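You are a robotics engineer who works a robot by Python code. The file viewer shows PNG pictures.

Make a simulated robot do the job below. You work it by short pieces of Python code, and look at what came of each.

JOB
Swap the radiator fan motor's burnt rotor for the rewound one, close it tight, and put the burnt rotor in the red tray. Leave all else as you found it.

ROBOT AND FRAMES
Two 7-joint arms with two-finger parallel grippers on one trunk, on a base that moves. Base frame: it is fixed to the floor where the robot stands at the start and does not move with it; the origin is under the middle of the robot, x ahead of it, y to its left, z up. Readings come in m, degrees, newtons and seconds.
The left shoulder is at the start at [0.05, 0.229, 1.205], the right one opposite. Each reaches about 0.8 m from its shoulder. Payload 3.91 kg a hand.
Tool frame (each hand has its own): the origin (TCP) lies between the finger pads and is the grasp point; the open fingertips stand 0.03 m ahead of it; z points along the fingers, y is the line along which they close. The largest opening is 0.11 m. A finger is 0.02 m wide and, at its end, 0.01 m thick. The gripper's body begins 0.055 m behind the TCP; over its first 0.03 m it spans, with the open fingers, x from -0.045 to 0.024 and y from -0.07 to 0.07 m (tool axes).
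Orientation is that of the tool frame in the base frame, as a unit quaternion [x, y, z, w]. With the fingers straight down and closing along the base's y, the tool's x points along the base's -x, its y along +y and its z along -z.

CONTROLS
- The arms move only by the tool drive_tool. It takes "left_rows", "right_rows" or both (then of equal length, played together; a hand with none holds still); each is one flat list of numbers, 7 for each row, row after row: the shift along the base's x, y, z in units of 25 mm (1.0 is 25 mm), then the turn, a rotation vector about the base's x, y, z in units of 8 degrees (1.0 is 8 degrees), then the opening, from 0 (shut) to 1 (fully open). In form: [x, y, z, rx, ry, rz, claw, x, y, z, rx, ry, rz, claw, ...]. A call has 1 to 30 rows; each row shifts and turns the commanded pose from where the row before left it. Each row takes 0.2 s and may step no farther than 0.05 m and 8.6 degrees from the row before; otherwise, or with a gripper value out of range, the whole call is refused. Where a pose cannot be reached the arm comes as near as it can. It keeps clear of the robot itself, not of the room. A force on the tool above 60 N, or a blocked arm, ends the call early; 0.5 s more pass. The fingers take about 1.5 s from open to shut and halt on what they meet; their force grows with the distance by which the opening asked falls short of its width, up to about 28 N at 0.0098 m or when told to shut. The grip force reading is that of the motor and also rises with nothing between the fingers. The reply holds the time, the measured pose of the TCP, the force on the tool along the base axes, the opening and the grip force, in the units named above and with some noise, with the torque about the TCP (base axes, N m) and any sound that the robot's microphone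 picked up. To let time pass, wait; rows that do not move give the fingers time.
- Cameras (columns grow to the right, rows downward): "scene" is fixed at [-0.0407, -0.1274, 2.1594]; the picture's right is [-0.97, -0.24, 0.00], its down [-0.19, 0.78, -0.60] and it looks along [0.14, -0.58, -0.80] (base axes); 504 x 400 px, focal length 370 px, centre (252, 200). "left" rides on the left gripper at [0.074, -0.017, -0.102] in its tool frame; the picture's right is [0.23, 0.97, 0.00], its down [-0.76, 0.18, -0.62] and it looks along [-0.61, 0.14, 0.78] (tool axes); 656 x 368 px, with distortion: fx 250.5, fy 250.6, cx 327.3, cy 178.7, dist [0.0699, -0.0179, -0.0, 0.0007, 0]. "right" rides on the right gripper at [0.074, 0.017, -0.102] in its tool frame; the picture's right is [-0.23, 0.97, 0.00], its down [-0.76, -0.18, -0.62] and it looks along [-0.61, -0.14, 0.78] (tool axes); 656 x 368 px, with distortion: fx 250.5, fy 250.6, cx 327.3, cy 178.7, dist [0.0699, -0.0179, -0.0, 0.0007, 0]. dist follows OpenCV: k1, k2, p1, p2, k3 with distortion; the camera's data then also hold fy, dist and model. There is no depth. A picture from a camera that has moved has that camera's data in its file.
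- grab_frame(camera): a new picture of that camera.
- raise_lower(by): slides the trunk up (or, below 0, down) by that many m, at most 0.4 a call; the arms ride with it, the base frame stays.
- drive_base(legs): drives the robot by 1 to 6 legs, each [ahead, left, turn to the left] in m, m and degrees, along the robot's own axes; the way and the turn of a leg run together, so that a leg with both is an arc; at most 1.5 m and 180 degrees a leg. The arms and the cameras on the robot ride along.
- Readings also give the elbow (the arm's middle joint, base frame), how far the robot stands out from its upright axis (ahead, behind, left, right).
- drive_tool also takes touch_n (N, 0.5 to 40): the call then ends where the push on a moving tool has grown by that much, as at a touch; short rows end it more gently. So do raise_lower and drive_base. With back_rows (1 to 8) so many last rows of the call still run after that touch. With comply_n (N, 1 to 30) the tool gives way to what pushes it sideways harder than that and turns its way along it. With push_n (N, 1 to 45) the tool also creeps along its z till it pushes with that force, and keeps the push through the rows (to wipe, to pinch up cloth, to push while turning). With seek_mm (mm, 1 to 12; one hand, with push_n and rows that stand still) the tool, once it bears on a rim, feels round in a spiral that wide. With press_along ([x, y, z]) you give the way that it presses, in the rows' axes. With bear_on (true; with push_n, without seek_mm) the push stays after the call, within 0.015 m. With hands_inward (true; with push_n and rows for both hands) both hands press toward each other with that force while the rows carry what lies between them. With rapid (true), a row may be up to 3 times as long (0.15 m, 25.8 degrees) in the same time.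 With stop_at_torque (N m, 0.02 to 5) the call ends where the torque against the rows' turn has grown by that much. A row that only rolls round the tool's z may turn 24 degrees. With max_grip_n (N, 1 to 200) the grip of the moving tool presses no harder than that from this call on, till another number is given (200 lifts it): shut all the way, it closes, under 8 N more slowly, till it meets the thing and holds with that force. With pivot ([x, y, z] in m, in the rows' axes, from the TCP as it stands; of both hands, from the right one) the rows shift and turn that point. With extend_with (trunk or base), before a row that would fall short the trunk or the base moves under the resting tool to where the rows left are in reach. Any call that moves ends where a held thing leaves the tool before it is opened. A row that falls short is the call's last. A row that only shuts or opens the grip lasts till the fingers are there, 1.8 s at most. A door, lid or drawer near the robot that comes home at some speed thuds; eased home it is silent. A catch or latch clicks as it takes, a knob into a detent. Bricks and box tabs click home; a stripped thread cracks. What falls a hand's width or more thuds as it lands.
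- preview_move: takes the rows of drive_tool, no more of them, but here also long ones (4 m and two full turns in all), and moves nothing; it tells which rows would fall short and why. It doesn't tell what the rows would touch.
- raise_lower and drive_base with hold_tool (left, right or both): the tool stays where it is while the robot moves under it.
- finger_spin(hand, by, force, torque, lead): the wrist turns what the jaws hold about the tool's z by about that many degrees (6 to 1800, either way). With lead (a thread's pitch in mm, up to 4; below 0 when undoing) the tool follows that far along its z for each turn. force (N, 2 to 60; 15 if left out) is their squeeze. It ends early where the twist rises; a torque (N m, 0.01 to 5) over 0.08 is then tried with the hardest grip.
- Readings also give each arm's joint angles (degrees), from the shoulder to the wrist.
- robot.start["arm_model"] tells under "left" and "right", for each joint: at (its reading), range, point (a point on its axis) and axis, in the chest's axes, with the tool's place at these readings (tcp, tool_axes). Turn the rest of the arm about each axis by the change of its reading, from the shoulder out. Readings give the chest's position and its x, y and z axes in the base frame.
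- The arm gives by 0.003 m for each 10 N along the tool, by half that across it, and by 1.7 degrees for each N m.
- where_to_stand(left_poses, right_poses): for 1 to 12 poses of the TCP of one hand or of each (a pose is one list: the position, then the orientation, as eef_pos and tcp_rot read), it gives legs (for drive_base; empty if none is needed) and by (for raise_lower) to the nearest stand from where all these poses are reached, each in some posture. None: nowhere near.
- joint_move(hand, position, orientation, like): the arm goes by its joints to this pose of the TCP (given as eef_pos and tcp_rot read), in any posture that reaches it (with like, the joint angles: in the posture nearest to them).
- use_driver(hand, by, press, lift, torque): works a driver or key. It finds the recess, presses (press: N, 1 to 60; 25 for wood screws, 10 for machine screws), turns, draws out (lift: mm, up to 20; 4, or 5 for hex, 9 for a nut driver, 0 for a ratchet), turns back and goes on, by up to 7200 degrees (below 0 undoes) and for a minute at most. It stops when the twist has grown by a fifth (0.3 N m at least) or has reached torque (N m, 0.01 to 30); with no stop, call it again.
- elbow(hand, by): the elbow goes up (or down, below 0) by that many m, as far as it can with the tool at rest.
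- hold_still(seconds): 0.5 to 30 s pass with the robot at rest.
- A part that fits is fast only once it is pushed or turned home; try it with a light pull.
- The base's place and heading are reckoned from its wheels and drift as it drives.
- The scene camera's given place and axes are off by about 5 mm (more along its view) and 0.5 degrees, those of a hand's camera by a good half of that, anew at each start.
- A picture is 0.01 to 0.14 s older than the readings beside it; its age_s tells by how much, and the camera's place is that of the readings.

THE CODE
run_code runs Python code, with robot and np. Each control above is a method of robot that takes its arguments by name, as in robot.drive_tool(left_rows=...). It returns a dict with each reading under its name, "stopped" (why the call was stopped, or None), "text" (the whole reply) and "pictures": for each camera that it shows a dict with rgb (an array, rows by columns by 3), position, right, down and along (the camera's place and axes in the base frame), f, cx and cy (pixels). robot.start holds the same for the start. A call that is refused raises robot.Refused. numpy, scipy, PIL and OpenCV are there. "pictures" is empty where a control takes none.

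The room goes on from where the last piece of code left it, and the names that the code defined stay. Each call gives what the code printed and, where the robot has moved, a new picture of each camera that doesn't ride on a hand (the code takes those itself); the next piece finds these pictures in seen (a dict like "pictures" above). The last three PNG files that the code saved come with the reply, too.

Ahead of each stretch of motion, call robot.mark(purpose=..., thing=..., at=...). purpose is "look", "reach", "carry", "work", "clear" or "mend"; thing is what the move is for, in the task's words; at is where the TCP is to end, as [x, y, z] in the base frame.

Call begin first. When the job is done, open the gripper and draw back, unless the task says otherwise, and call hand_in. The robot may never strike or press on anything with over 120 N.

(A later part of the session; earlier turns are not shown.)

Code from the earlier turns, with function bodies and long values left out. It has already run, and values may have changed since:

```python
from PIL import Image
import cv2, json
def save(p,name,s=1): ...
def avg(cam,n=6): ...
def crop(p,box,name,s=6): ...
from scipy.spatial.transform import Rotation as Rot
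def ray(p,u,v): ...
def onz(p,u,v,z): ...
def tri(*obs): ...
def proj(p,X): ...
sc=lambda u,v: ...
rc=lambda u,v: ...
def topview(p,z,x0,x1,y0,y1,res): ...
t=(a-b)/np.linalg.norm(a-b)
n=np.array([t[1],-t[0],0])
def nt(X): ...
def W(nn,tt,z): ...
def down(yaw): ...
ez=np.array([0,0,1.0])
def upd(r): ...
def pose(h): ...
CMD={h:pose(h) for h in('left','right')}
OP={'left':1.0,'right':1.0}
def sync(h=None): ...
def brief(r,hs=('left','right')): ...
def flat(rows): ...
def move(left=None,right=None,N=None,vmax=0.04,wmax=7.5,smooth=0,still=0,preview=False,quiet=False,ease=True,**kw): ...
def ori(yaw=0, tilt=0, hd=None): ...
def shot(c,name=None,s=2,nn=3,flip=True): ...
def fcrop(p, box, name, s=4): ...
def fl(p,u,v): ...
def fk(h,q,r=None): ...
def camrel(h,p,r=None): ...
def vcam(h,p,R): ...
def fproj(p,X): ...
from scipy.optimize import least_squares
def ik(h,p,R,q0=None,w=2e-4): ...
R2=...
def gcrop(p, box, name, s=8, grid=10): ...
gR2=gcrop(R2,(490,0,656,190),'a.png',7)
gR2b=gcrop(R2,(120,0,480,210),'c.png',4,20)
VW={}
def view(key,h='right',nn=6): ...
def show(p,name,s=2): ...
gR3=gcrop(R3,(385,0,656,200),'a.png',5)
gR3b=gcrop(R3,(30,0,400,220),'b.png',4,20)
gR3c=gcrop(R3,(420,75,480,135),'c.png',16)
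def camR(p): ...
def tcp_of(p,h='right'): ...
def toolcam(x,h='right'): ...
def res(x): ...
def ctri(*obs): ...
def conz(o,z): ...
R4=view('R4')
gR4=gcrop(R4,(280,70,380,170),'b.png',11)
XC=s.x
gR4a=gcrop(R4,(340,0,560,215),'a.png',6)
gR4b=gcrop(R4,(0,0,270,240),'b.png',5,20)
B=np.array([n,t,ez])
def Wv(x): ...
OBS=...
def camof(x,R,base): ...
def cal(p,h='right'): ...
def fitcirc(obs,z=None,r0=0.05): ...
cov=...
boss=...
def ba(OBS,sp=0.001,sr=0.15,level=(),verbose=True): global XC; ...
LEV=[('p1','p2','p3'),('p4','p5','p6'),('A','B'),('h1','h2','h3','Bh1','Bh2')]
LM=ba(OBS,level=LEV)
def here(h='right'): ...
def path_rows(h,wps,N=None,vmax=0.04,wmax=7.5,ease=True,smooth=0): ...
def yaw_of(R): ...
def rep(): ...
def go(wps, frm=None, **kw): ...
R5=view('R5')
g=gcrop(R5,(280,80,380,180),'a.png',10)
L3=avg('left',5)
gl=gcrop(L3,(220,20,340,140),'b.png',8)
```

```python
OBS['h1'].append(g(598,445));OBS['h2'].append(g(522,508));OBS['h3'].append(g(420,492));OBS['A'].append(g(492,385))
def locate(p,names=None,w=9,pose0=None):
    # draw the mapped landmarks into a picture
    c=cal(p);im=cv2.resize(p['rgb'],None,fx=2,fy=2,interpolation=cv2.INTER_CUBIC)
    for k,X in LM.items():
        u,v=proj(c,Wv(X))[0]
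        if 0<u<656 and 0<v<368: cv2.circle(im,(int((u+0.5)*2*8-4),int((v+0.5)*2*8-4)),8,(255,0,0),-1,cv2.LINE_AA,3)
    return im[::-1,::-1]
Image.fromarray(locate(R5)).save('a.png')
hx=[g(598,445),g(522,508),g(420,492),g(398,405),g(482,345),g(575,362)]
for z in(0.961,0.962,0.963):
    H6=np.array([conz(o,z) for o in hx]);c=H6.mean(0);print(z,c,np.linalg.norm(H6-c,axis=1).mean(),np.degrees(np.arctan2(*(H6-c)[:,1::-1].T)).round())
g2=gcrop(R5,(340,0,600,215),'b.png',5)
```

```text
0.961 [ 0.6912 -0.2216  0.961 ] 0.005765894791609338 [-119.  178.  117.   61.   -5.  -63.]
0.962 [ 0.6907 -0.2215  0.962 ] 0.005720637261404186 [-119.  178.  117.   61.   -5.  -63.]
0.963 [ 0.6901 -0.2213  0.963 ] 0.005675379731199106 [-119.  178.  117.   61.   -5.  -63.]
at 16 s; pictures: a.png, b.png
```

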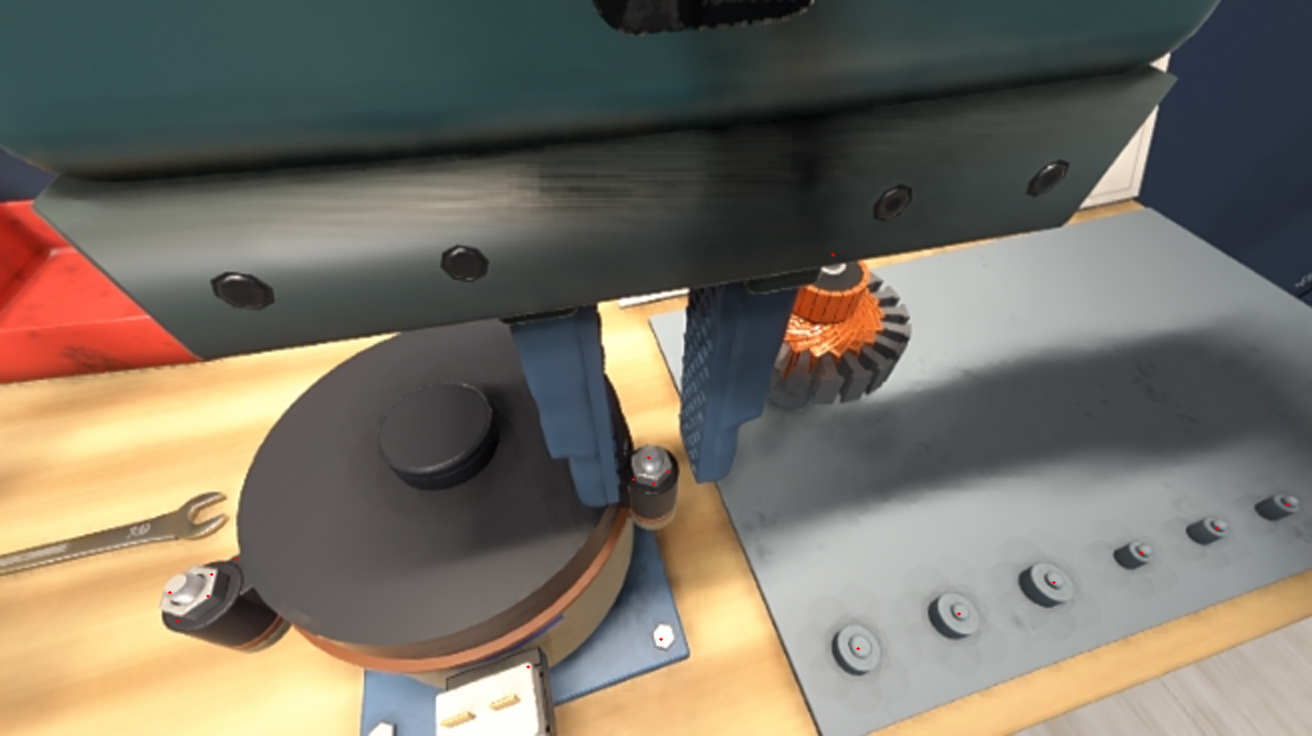

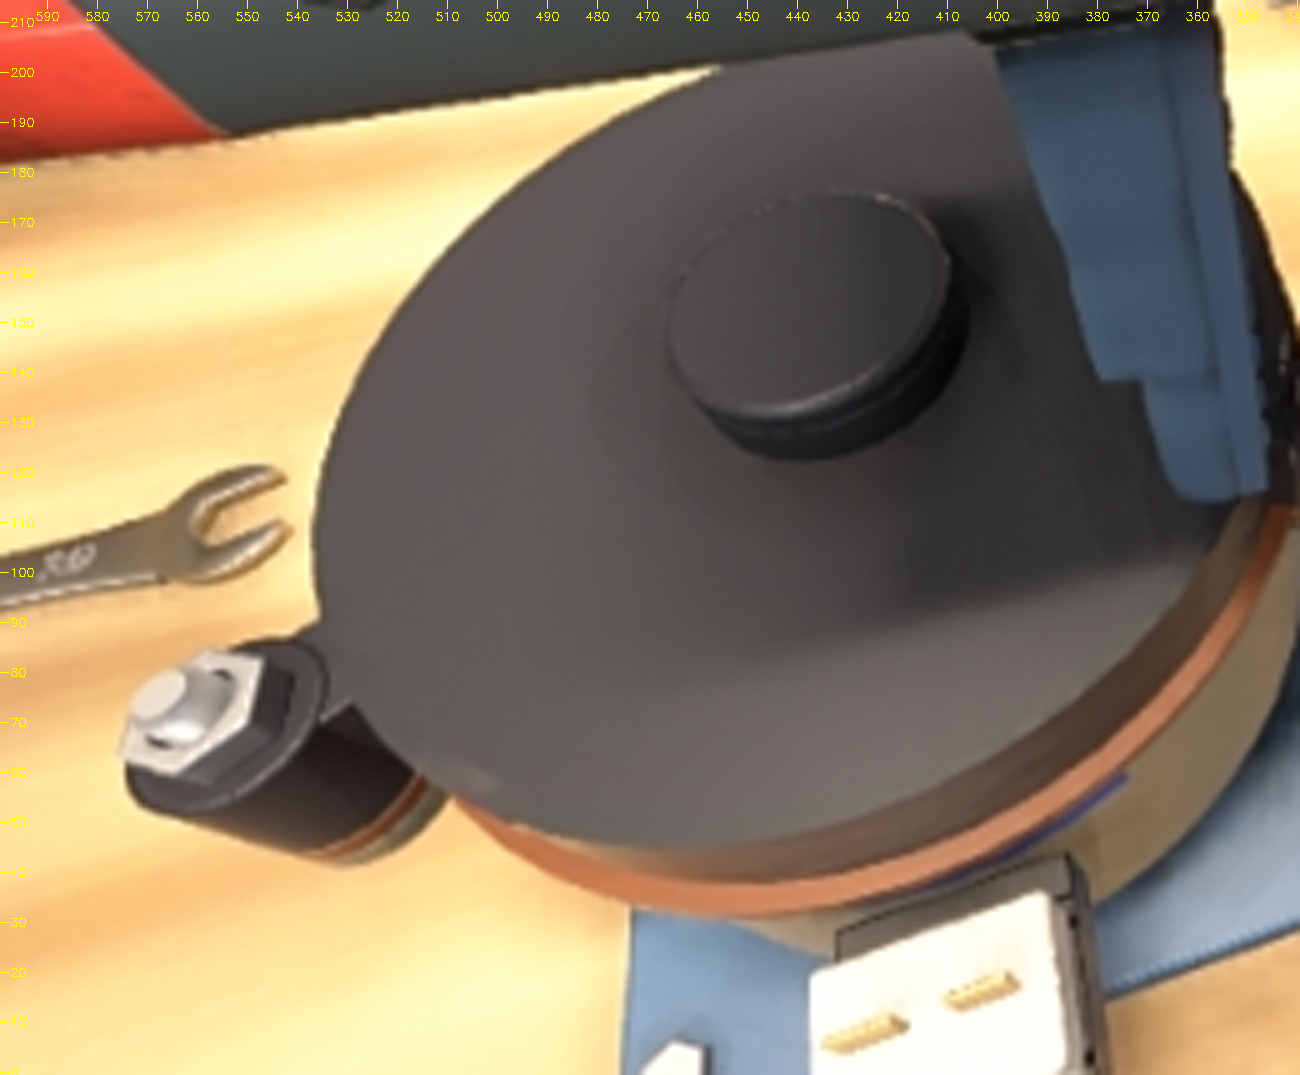

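```python
OBS['B'].append(g2(158,696));OBS['Bh1'].append(g2(264,658));OBS['Bh2'].append(g2(254,722));OBS['Bh3'].append(g2(170,773));OBS['conn'].append(g2(1049,891));OBS['earj'].append(g2(320,622))
def refine(p,uv,ref,hw=7):
    return uv
for k,uv in dict(p1=(856,646),p2=(958,612),p3=(1053,580),p4=(1145,551),p5=(1219,526),p6=(1290,502),boltFR=(664,636)).items(): OBS[k].append(fl(R5,*uv))
LM=ba(OBS,level=LEV)
for k in('A','B','h1','h2','h3','p1','p4','p5','p6','rot'): print(k,LM[k])
H6=np.array([conz(o,LM['h1'][2]) for o in hx]);print(H6.mean(0),np.linalg.norm(H6-H6.mean(0),axis=1).mean())
cov+=[g2(*a) for a in [(313,540),(340,410),(440,255),(580,135),(700,70),(400,745),(530,825),(700,848),(900,800),(1100,680)]]
boss+=[g2(*a) for a in [(670,330),(690,255),(770,203),(870,192),(935,235),(700,395),(780,417),(870,385),(935,315)]]
print('cover',fitcirc(cov));print('boss',fitcirc(boss,r0=0.013))
```

```text
view [ 0.6595 -0.4087  1.038 ] [ 0.  -0.1  0.2] [ 0.01 -0.02 -0.02]
view [ 0.669  -0.3012  1.0383] [-0.1  0.  -0.8] [-0.01 -0.   -0.02]
view [ 0.6872 -0.2175  1.0091] [ 0.7 -0.4  0.9] [-0.04  0.09  0.03]
view [ 0.6916 -0.2212  0.9885] [-0.7  0.5 -0.3] [-0.02 -0.04  0.01]
rms 0.39346802521837493 XC [-0.0037 -0.0017  0.0033] [ 0.2988 -0.0456  0.0222] [ 0.0191  0.0009 -0.0003]
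A [ 0.6894 -0.2205  0.9674]
B [ 0.6875 -0.1105  0.9676]
h1 [ 0.6861 -0.2254  0.963 ]
h2 [ 0.6838 -0.2204  0.9629]
h3 [ 0.6866 -0.2154  0.9629]
p1 [ 0.6412 -0.2902  0.8668]
p4 [ 0.6424 -0.4257  0.8671]
p5 [ 0.6429 -0.4659  0.867 ]
p6 [ 0.6432 -0.5058  0.867 ]
rot [ 0.7696 -0.3242  0.9528]
[ 0.6894 -0.2208  0.963 ] 0.005665437385476659
cover (array([ 0.7146, -0.165 ,  0.0524,  0.958 ]), 0.00037)
boss (array([ 0.7146, -0.1653,  0.0146,  0.9686]), 0.00039)
at 16 s; pictures: none, as the robot has not moved
```

```python
def go(wps,frm=None,**kw):
    if frm is not None: CMD['right']=frm
    w=[(None if p is None else W(*p),(R if (R is None or isinstance(R,Rot)) else ori(R)),o) for p,R,o in wps]
    r=move(right=w,**kw)
    if not kw.get('preview'):
        x,R=rep()
        if r['stopped']: CMD['right']=(x,R)
    return r
r=go([((0.6894,-0.2206,0.9887),-3,0.18)],frm=(R5['pose'][0],ori(-3)),still=1)
robot.mark(purpose='work',thing='near right nut',at=list(W(0.6894,-0.2206,0.989)))
r=upd(robot.finger_spin(hand='right',by=-90,force=28,torque=1.0,lead=-1.0));print(r['text']);rep()
R6=view('R6');g=gcrop(R6,(280,80,380,180),'a.png',10);show(R6,'b.png')
```

```text
t 16.2 stopped: None
  right nt [ 0.6889 -0.222   0.9878] F [0.4, 0.2, 0.3] T [-0.01, -0.01, 0.01] gap 0.0205 gf 0.1 J [78.3, 21.3, -83.1, 110.5, -99.1, 96.1, -88.0]
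  > right joints allow a turn about the tool's z of: [260.0, -80.0]
   at [ 0.6901 -0.2221  0.9878] yaw,lean (np.float64(-3.14), array([-0.25,  0.1 ]))
clock: 27.6
left_eef_pos: [0.5872, -0.1857, 1.0392]
left_tcp_rot: [0.219, 0.864, -0.449, 0.06]
left_ft_force: [-0.1, 0.6, -1.0]
left_mean force: [-0.07, -0.26, -0.11]
left_torque: [-0.04, 0.04, -0.02]
left_finger_gap: 0.1101
left_finger_force: 0.0
left_joint angles: [112.3, 102.7, -123.0, 135.7, -56.6, 49.8, -172.2]
left_elbow: [0.4172, 0.2004, 1.175]
right_eef_pos: [0.5658, -0.4517, 0.9881]
right_tcp_rot: [-0.059, 0.998, 0.003, 0.001]
right_ft_force: [0.2, -0.1, 0.2]
right_mean force: [-0.08, 0.01, 0.19]
right_torque: [-0.01, -0.01, -0.02]
right_finger_gap: 0.0173
right_finger_force: 0.0
right_joint angles: [80.0, 21.5, -84.9, 110.7, -98.2, 94.3, -118.3]
right_elbow: [0.4378, -0.7235, 1.1538]
trunk travel left (down, up): [-0.427, 0.076]
robot x, y, heading: [0.2301, -0.3028, -19.9]
stands out: [0.417, 0.295, 0.601, 0.379]
chest position: [0.2269, -0.3017, 1.2069]
chest axes: [[0.9393, -0.3431, 0.0], [0.3431, 0.9393, 0.0], [0.0, 0.0, 1.0]]
fingers rolled: -90.0
strokes: 2
   at [ 0.6903 -0.2212  0.9886] yaw,lean (np.float64(27.44), array([-0.08,  0.33]))
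at 28 s; pictures: scene, a.png, b.png
```

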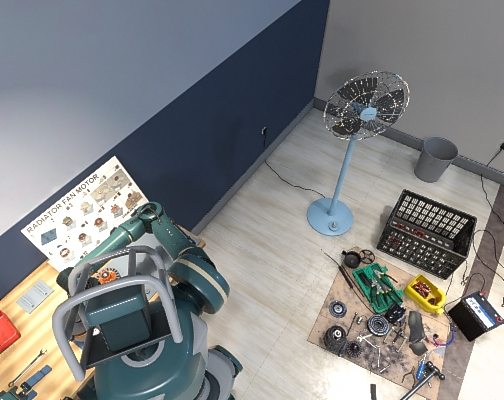

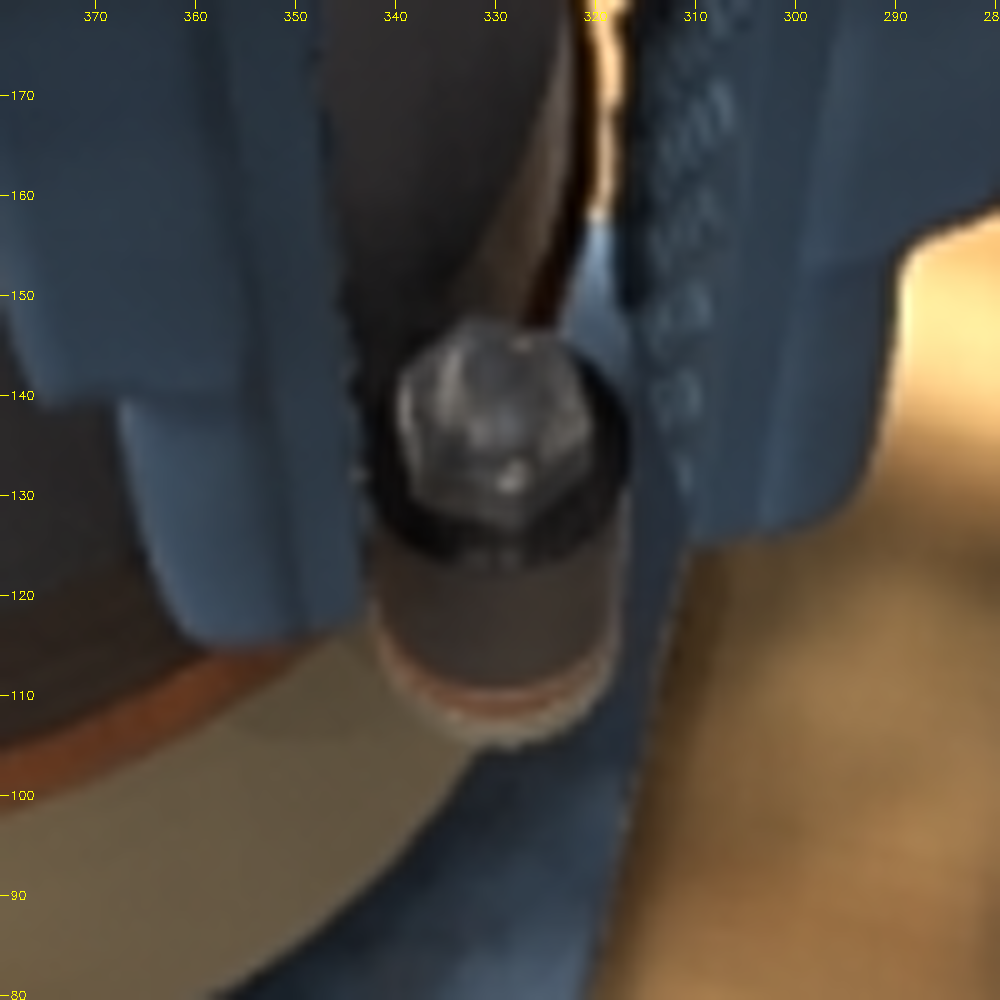

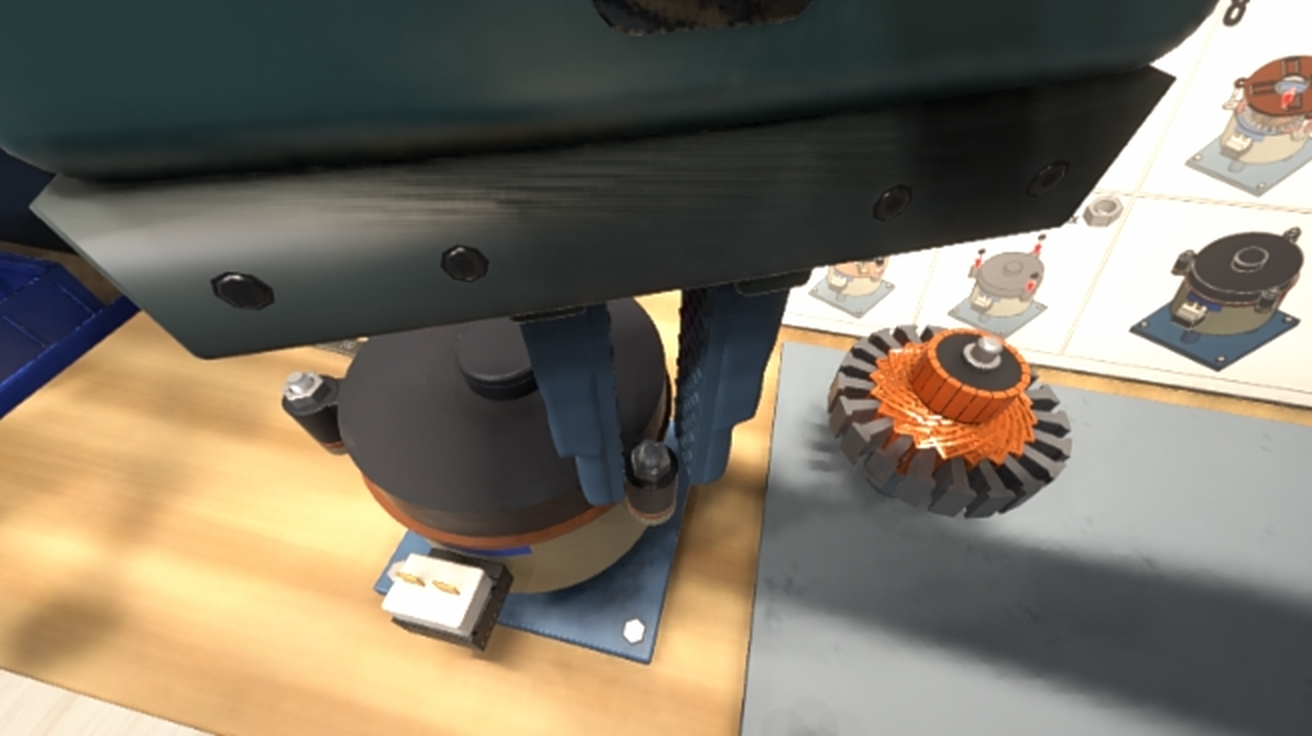

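```python
def spin(**kw):
    r=upd(robot.finger_spin(hand='right',**kw));brief(r,['right']);print('  meanF',r.get('right_mean force'));x,R=rep();CMD['right']=(x,R);OP['right']=r['right_finger_gap']/0.11;return r
def look(key=None,box=(280,80,380,180),s=8,full=True,left=False):
    p=view(key or 'last');g=gcrop(p,box,'a.png',s)
    if full: show(p,'b.png')
    if left:
        global gl
        gl=gcrop(avg('left',4),(220,20,400,160),'c.png',6)
    return g
r=spin(by=-1800,force=15,lead=-1.0)
g=look(left=True)
```

```text
t 89.8 stopped: None
  right nt [ 0.6889 -0.2231  0.9928] F [0.3, 0.7, -0.2] T [0.01, -0.04, 0.03] gap 0.0173 gf 0.1 J [82.8, 21.7, -87.0, 110.3, -95.2, 92.6, -149.0]
  > fingers rolled: -930.0
  > strokes: 6
  meanF [-0.26, -0.08, -0.01]
   at [ 0.6891 -0.2217  0.9929] yaw,lean (np.float64(57.94), array([-0.94, -0.06]))
at 90 s; pictures: scene, a.png, b.png, c.png
```

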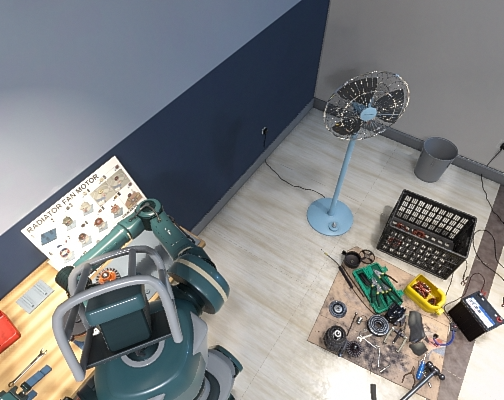

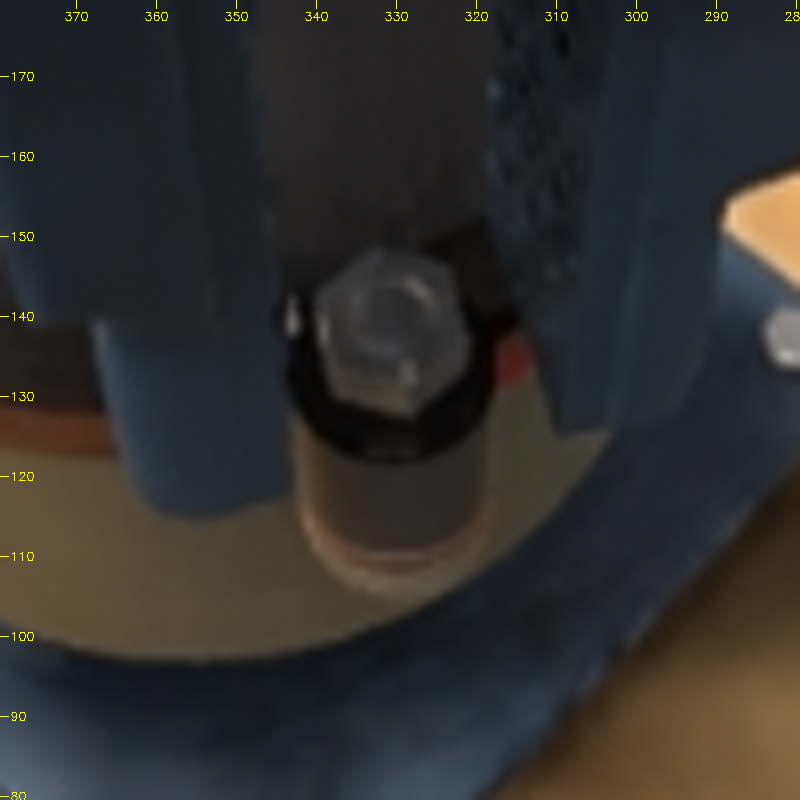

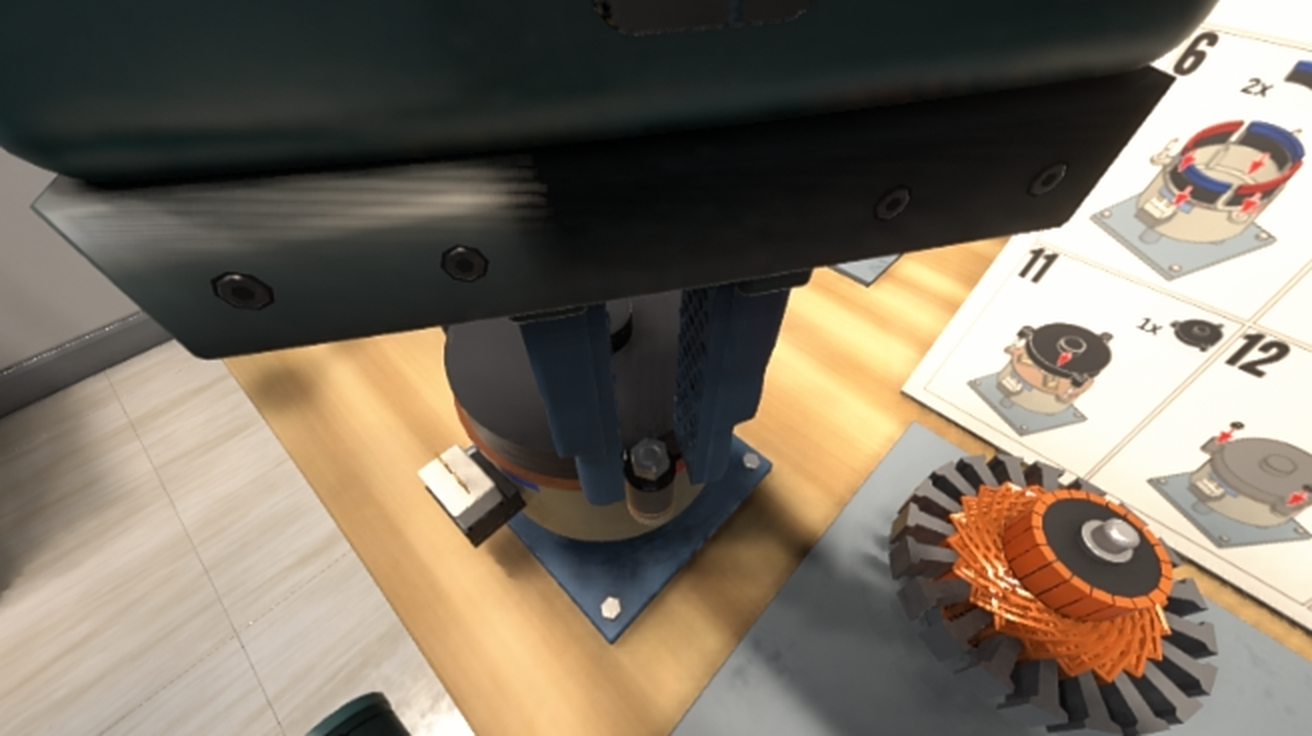

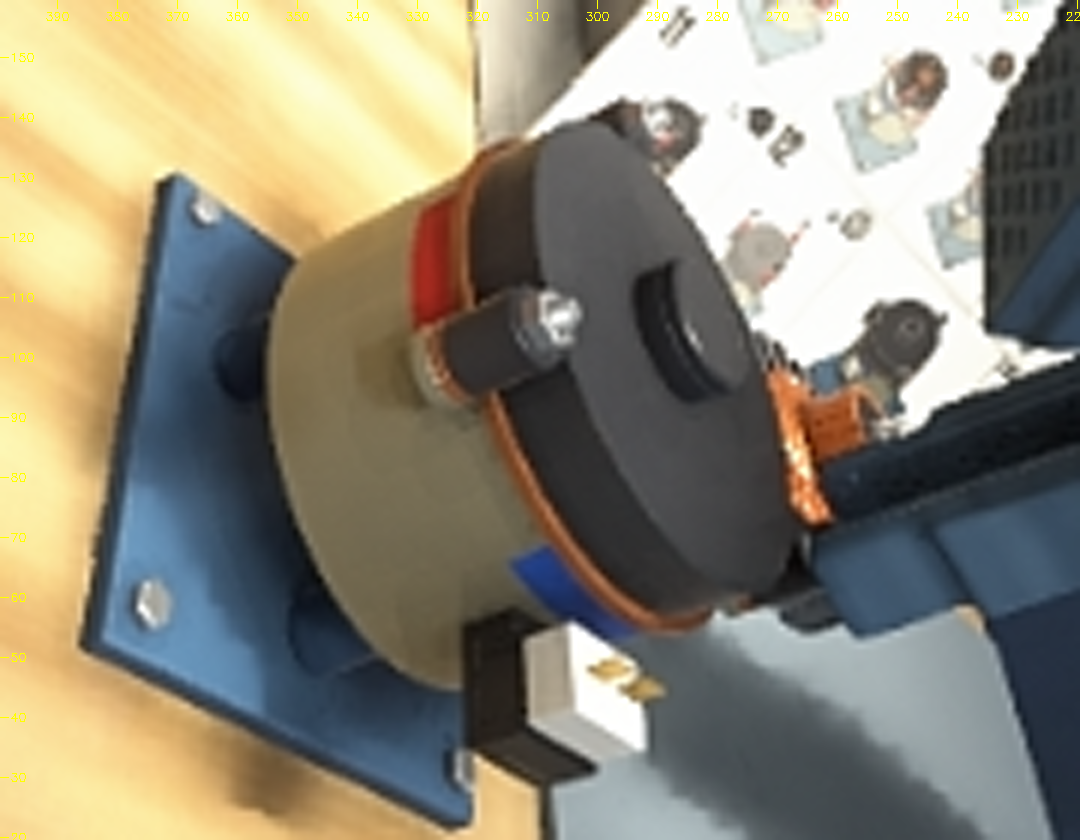

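```python
c=toolcam(XC)
for z in(0.024,0.025,0.026,0.027,0.028,0.029,0.03): print(z,proj(c,[0,0,z]))
print(np.mean([g(*a)[1:] for a in [(383,247),(455,262),(470,338),(412,392),(333,372),(315,290)]],0))
```

```text
0.024 [[329.8988 141.7255]]
0.025 [[329.8936 140.8204]]
0.026 [[329.8885 139.9251]]
0.027 [[329.8834 139.0393]]
0.028 [[329.8784 138.1629]]
0.029 [[329.8734 137.2957]]
0.03 [[329.8685 136.4376]]
[330.1667 139.8958]
at 90 s; pictures: none, as the robot has not moved
```

```python
r=spin(by=-1800,force=15,lead=-1.0)
g=look(left=True,full=False)
```

```text
t 127.8 stopped: it has come off its thread and is still held
  right nt [ 0.6886 -0.2217  0.9987] F [-1.6, 0.3, -0.7] T [0.03, -0.01, 0.0] gap 0.0096 gf 15.9 J [83.5, 21.4, -86.6, 110.3, -94.4, 93.3, -149.2]
  > fingers rolled: -540.0
  > strokes: 4
  > stopped: it has come off its thread and is still held
  meanF None
   at [ 0.6886 -0.2213  0.9993] yaw,lean (np.float64(58.62), array([-0.83, -0.23]))
at 128 s; pictures: scene, a.png, c.png
```

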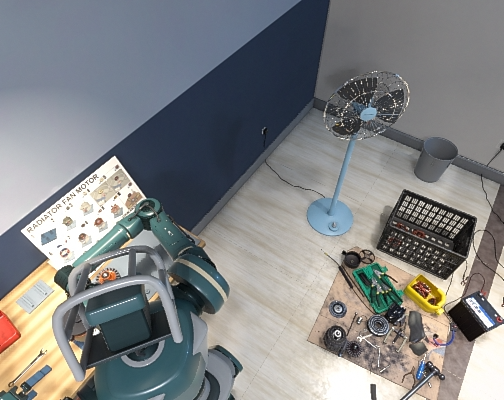

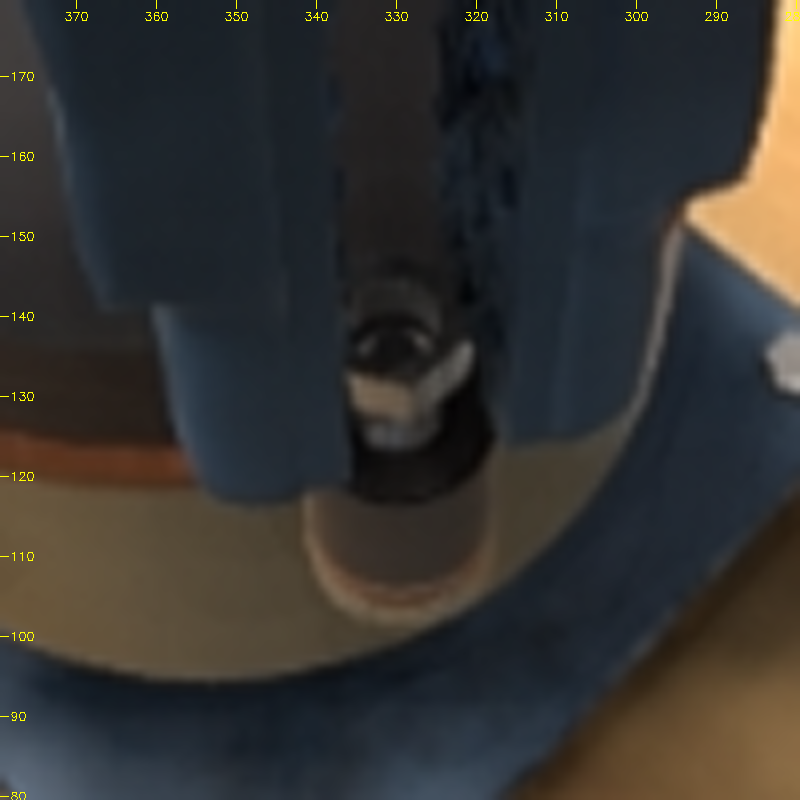

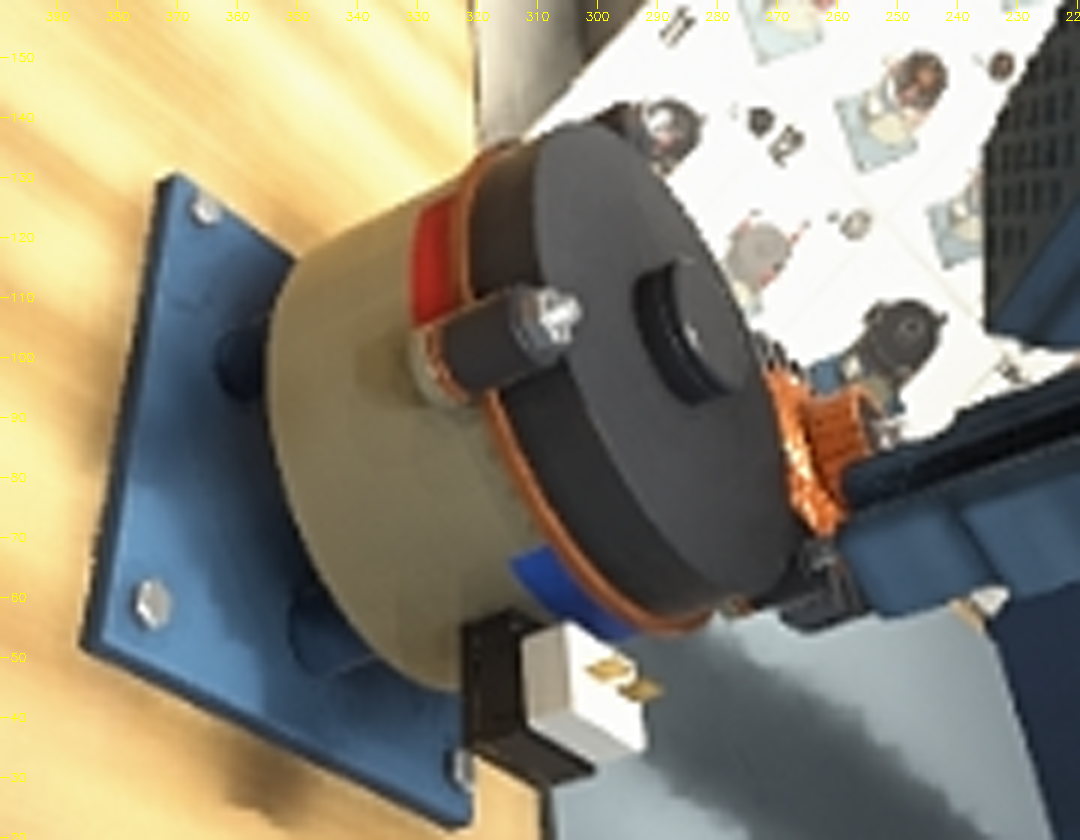

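```python
NUTG=0.035
x,R=here();OP['right']=NUTG;x=nt(x)
robot.mark(purpose='carry',thing='near right nut',at=list(W(0.6424,-0.4257,0.896)))
r=go([((x[0],x[1],1.012),58,NUTG),((0.67,-0.28,1.01),40,NUTG),((0.6424,-0.4257,0.935),0,NUTG),((0.6424,-0.4257,0.908),0,NUTG)],smooth=0.5,still=1)
g=look('R7',box=(290,90,370,170),s=12)
print(proj(cal(VW['R7']),Wv(LM['p4'])))
```

```text
t 130.3 stopped: None
  right nt [ 0.6406 -0.4262  0.9073] F [0.3, 0.4, 0.2] T [0.02, -0.01, 0.0] gap 0.0096 gf 15.8 J [68.3, 63.8, -90.5, 130.9, -110.4, 81.2, -110.6]
  > right joints allow a turn about the tool's z of: [290.0, -60.0]
   at [ 0.6418 -0.4265  0.9079] yaw,lean (np.float64(0.03), array([-0.04,  0.14]))
[[331.2229 128.349 ]]
at 130 s; pictures: scene, a.png, b.png
```

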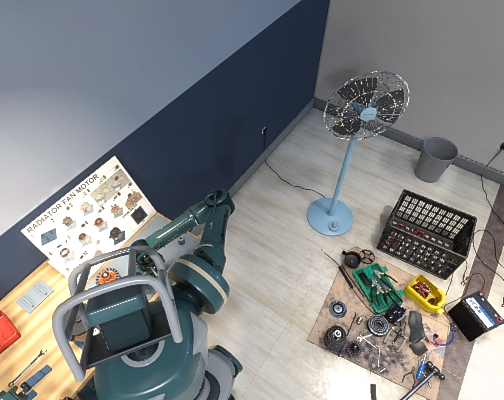

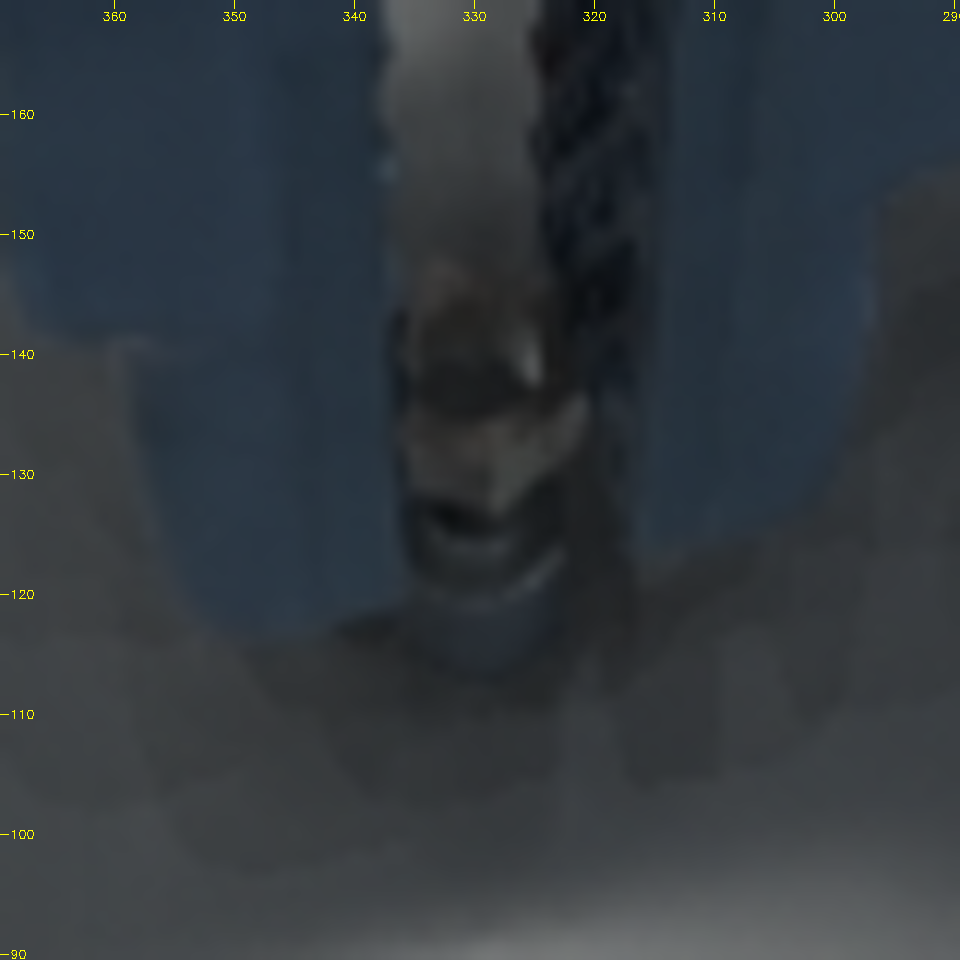

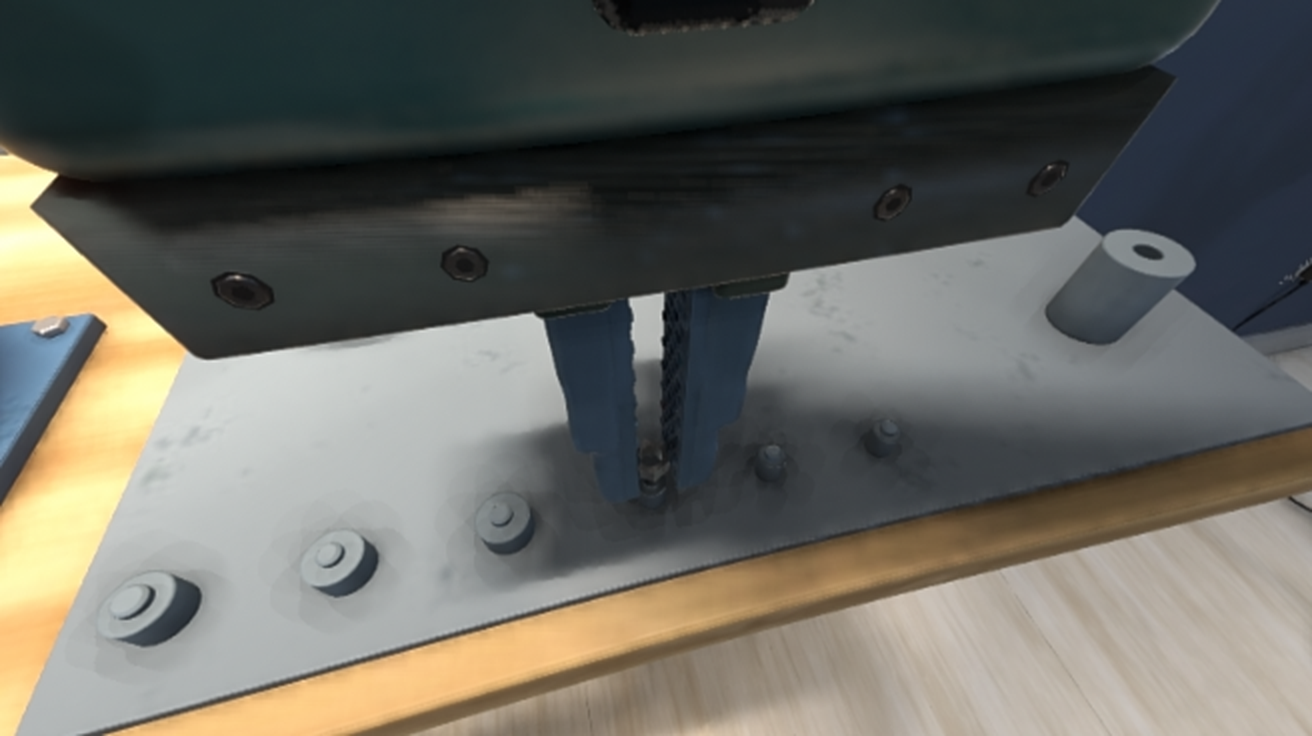

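```python
def bright(p,gam=0.55):
    q=dict(p);q['rgb']=(255*(p['rgb']/255.0)**gam).astype(np.uint8);return q
def gcrop(p,box,name,s=8,grid=10,gam=1.0,auto=False):
    u0,v0,u1,v1=box
    a=p['rgb'][v0:v1,u0:u1].astype(np.float32)
    if auto:
        lo,hi=np.percentile(a,[0.3,99.5]);a=np.clip((a-lo)/(hi-lo),0,1)*255
    a=255*(a/255)**gam
    im=np.clip(cv2.resize(a,None,fx=s,fy=s,interpolation=cv2.INTER_CUBIC),0,255).astype(np.uint8)[::-1,::-1].copy()
    for u in range(-(-u0//grid)*grid,u1,grid):
        x=int((u1-0.5-u)*s);cv2.line(im,(x,0),(x,8),(255,255,0),1);cv2.putText(im,str(u),(x-12,20),0,0.4,(255,255,0),1)
    for v in range(-(-v0//grid)*grid,v1,grid):
        y=int((v1-0.5-v)*s);cv2.line(im,(0,y),(8,y),(255,255,0),1);cv2.putText(im,str(v),(10,y+4),0,0.4,(255,255,0),1)
    Image.fromarray(im).save(name)
    return lambda x,y:(p,u1-0.5-x/s,v1-0.5-y/s)
R7=VW['R7']
g=gcrop(R7,(195,100,355,175),'a.png',9,auto=True,gam=0.7)
g2=gcrop(R7,(380,35,620,130),'b.png',6)
```

```text
at 130 s; pictures: a.png, b.png
```

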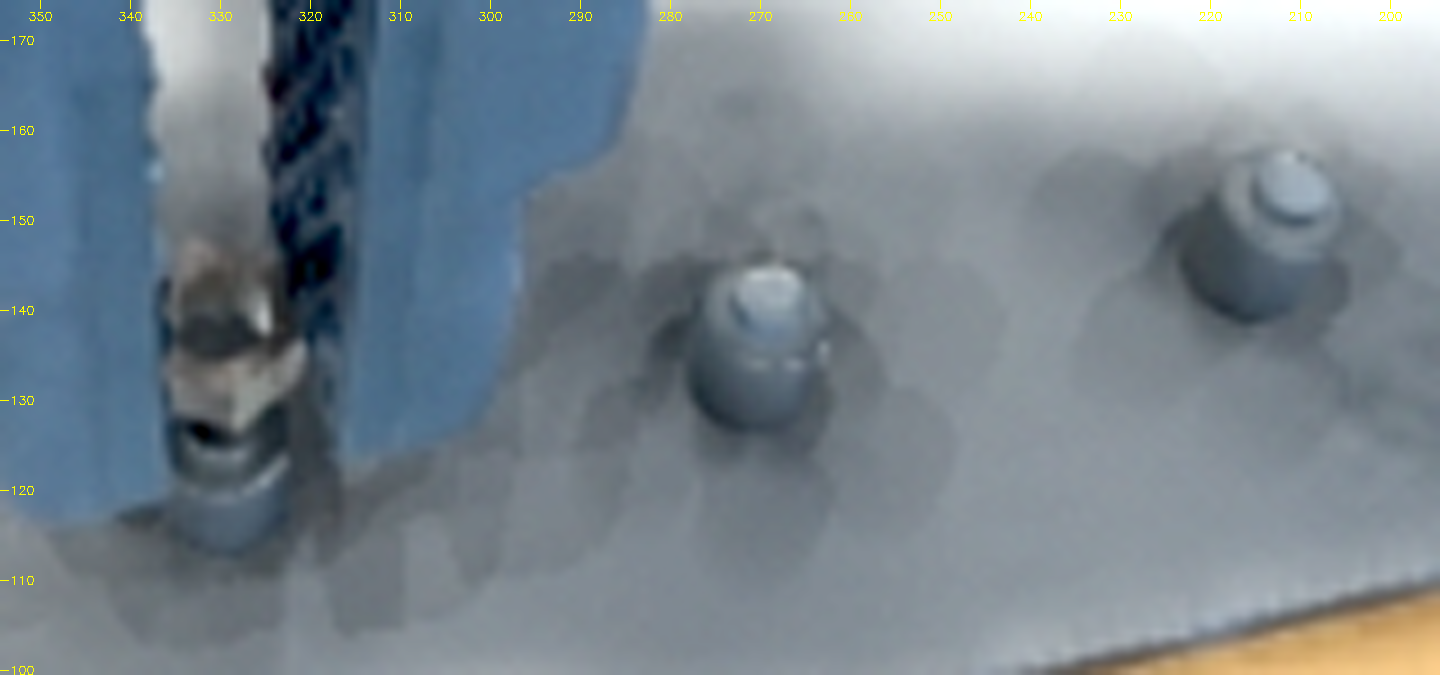

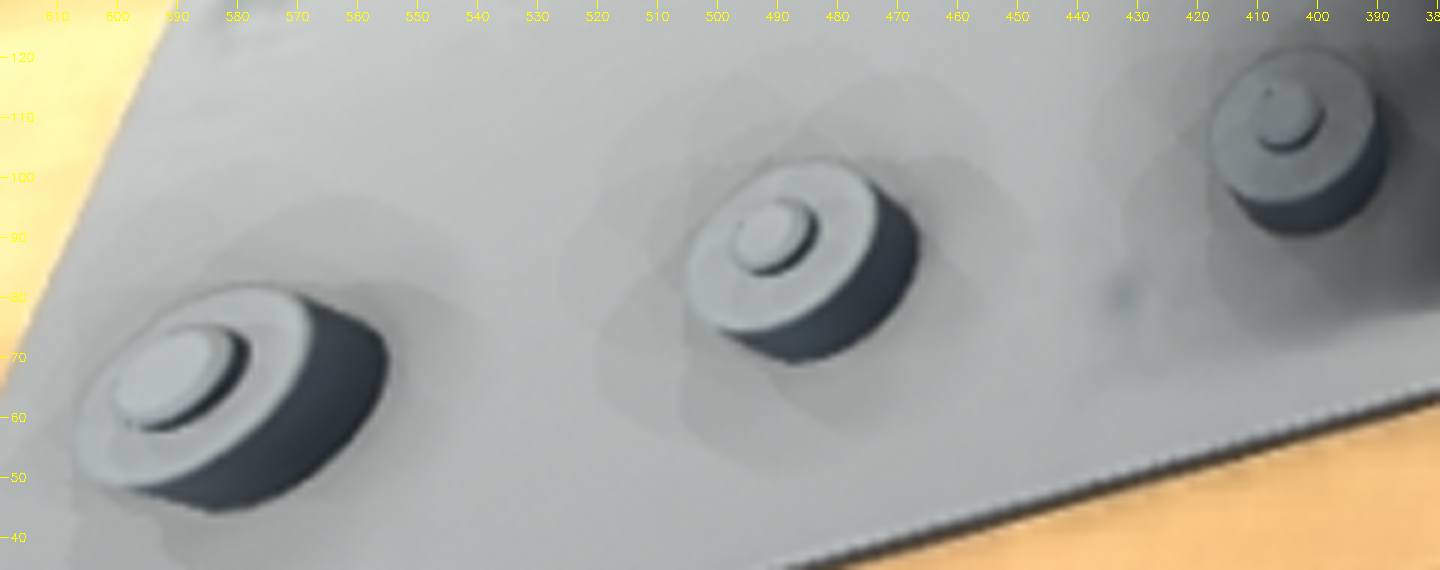

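```python
for k,o in dict(p5=g(771,287),p6=g(1293,181),p3=g2(1283,111),p2=g2(769,232),p1=g2(168,376),stand=fl(R7,1148,252),boltFR=fl(R7,49,323)).items(): OBS[k].append(o)
OBS['p4'].append(g(228,420))
LM=ba(OBS,level=LEV)
for k in LM: print(k,LM[k])
print('ped6',fitcirc([g(*a) for a in [(1222,195),(1235,235),(1275,258),(1320,250),(1342,215)]]+[gR4b(1146,648),gR4b(1175,668)][:0],z=0.865,r0=0.005))
for z in (0.863,0.864,0.865,0.866): print(z,fitcirc([g2(*a) for a in [(1212,135),(1240,75),(1305,47),(1362,75),(1372,125),(1335,185),(1280,203),(1230,185)]],z=z,r0=0.01))
for z in (0.854,0.856,0.858): print(z,fitcirc([g2(*a) for a in [(1388,140),(1375,190),(1340,225),(1295,237),(1250,222)]],z=z,r0=0.01))
print('nut top',np.array(g(222,305)[1:]))
```

```text
view [ 0.6594 -0.4084  1.038 ] [-0.1  0.2  0.1] [-0.24 -0.03 -0.14]
view [ 0.6689 -0.3016  1.0383] [-0.1 -0.4 -0.7] [-0.02 -0.06  0.02]
view [ 0.6872 -0.2174  1.0093] [ 0.7 -0.3  1.1] [-0.02  0.12  0.07]
view [ 0.6915 -0.2211  0.9886] [-0.7  0.6 -0.2] [-0.02 -0.03  0.05]
view [ 0.6421 -0.4266  0.9078] [ 0.2 -0.1 -0.1] [ 0.32  0.03 -0.02]
rms 11.327532805063184 XC [-0.0038 -0.0018  0.0033] [ 0.2662 -0.001   0.0151] [ 0.0191  0.0009 -0.0003]
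p1 [ 0.6411 -0.2902  0.867 ]
p2 [ 0.6416 -0.3358  0.8669]
p3 [ 0.642  -0.3809  0.8669]
p4 [ 0.6425 -0.4265  0.8663]
p5 [ 0.6432 -0.4666  0.8663]
p6 [ 0.6434 -0.5067  0.8663]
stand [ 0.6806 -0.6191  0.8867]
boltFR [ 0.674  -0.2215  0.819 ]
A [ 0.6897 -0.2205  0.9667]
B [ 0.6878 -0.1099  0.9668]
rot [ 0.77   -0.3244  0.9524]
h1 [ 0.6865 -0.2254  0.9623]
h2 [ 0.6841 -0.2205  0.9622]
h3 [ 0.6869 -0.2155  0.9622]
Bh1 [ 0.6915 -0.1143  0.9622]
Bh2 [ 0.6858 -0.1148  0.962 ]
Bh3 [ 0.6843 -0.1069  0.9587]
conn [ 0.6565 -0.1777  0.9328]
earj [ 0.6966 -0.1153  0.9572]
ped6 (array([ 0.6421, -0.5056,  0.0042,  0.865 ]), 0.00021)
0.863 (array([ 0.6424, -0.381 ,  0.008 ,  0.863 ]), 0.00017)
0.864 (array([ 0.6419, -0.3812,  0.0079,  0.864 ]), 0.00017)
0.865 (array([ 0.6414, -0.3814,  0.0078,  0.865 ]), 0.00017)
0.866 (array([ 0.6409, -0.3816,  0.0078,  0.866 ]), 0.00016)
0.854 (array([ 0.6423, -0.3806,  0.008 ,  0.854 ]), 4e-05)
0.856 (array([ 0.6414, -0.381 ,  0.0078,  0.856 ]), 4e-05)
0.858 (array([ 0.6404, -0.3814,  0.0077,  0.858 ]), 4e-05)
nut top [329.8333 140.6111]
at 130 s; pictures: none, as the robot has not moved
```

```python
OBS['boltFR'].pop();LM=ba(OBS,level=LEV);print({k:LM[k] for k in('p3','p4','p5','p6','A','B')})
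d=LM['p4']-nt(R7['pose'][0]);c=nt(CMD['right'][0]);print(d,c)
tg=c[:2]+d[:2]+[-0.0003,0];print(tg)
r=go([((*tg,0.900),0,NUTG),((*tg,0.892),0,NUTG)],vmax=0.002,ease=False,touch_n=2.5)
p=view('last');g=gcrop(p,(290,90,370,170),'a.png',10,auto=True,gam=0.7)
```

```text
view [ 0.6594 -0.4088  1.0383] [-0.  -0.2  0.4] [-0.04  0.   -0.01]
view [ 0.669  -0.3013  1.0384] [-0.1 -0.1 -0.7] [-0.    0.01  0.02]
view [ 0.6871 -0.2175  1.0092] [ 0.6 -0.5  1. ] [-0.03  0.09  0.06]
view [ 0.6914 -0.2213  0.9886] [-0.8  0.4 -0.2] [-0.01 -0.04  0.05]
view [ 0.6421 -0.4261  0.9074] [ 0.3  0.4 -0.5] [ 0.06 -0.03 -0.16]
rms 0.38471277239121127 XC [-0.0039 -0.0018  0.0033] [0.2511 0.0218 0.0142] [ 0.0191  0.0009 -0.0003]
{'p3': array([ 0.6419, -0.3808,  0.8668]), 'p4': array([ 0.6423, -0.4262,  0.8666]), 'p5': array([ 0.643 , -0.4662,  0.8666]), 'p6': array([ 0.6433, -0.5063,  0.8666]), 'A': array([ 0.6893, -0.2206,  0.9675]), 'B': array([ 0.6873, -0.1105,  0.9677])}
[ 0.0002 -0.0001 -0.0408] [ 0.6424 -0.4257  0.908 ]
[ 0.6423 -0.4258]
t 132.2 stopped: stopped in row 7 (right hand): the force on the tool changed by as much as was asked; the commanded pose now lies on the row's line, as far along as the tool got
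  right nt [ 0.6435 -0.4261  0.9008] F [-0.4, 0.0, 0.3] T [-0.01, 0.04, 0.04] gap 0.0096 gf 15.8 J [67.5, 63.4, -90.9, 130.0, -111.4, 80.4, -110.8]
  > right joints allow a turn about the tool's z of: [290.0, -60.0]
  > stopped in row 7 (right hand): the force on the tool changed by as much as was asked; the commanded pose now lies on the row's line, as far along as the tool got
   at [ 0.6443 -0.4259  0.9011] yaw,lean (np.float64(0.05), array([0.03, 0.02]))
at 132 s; pictures: scene, a.png
```

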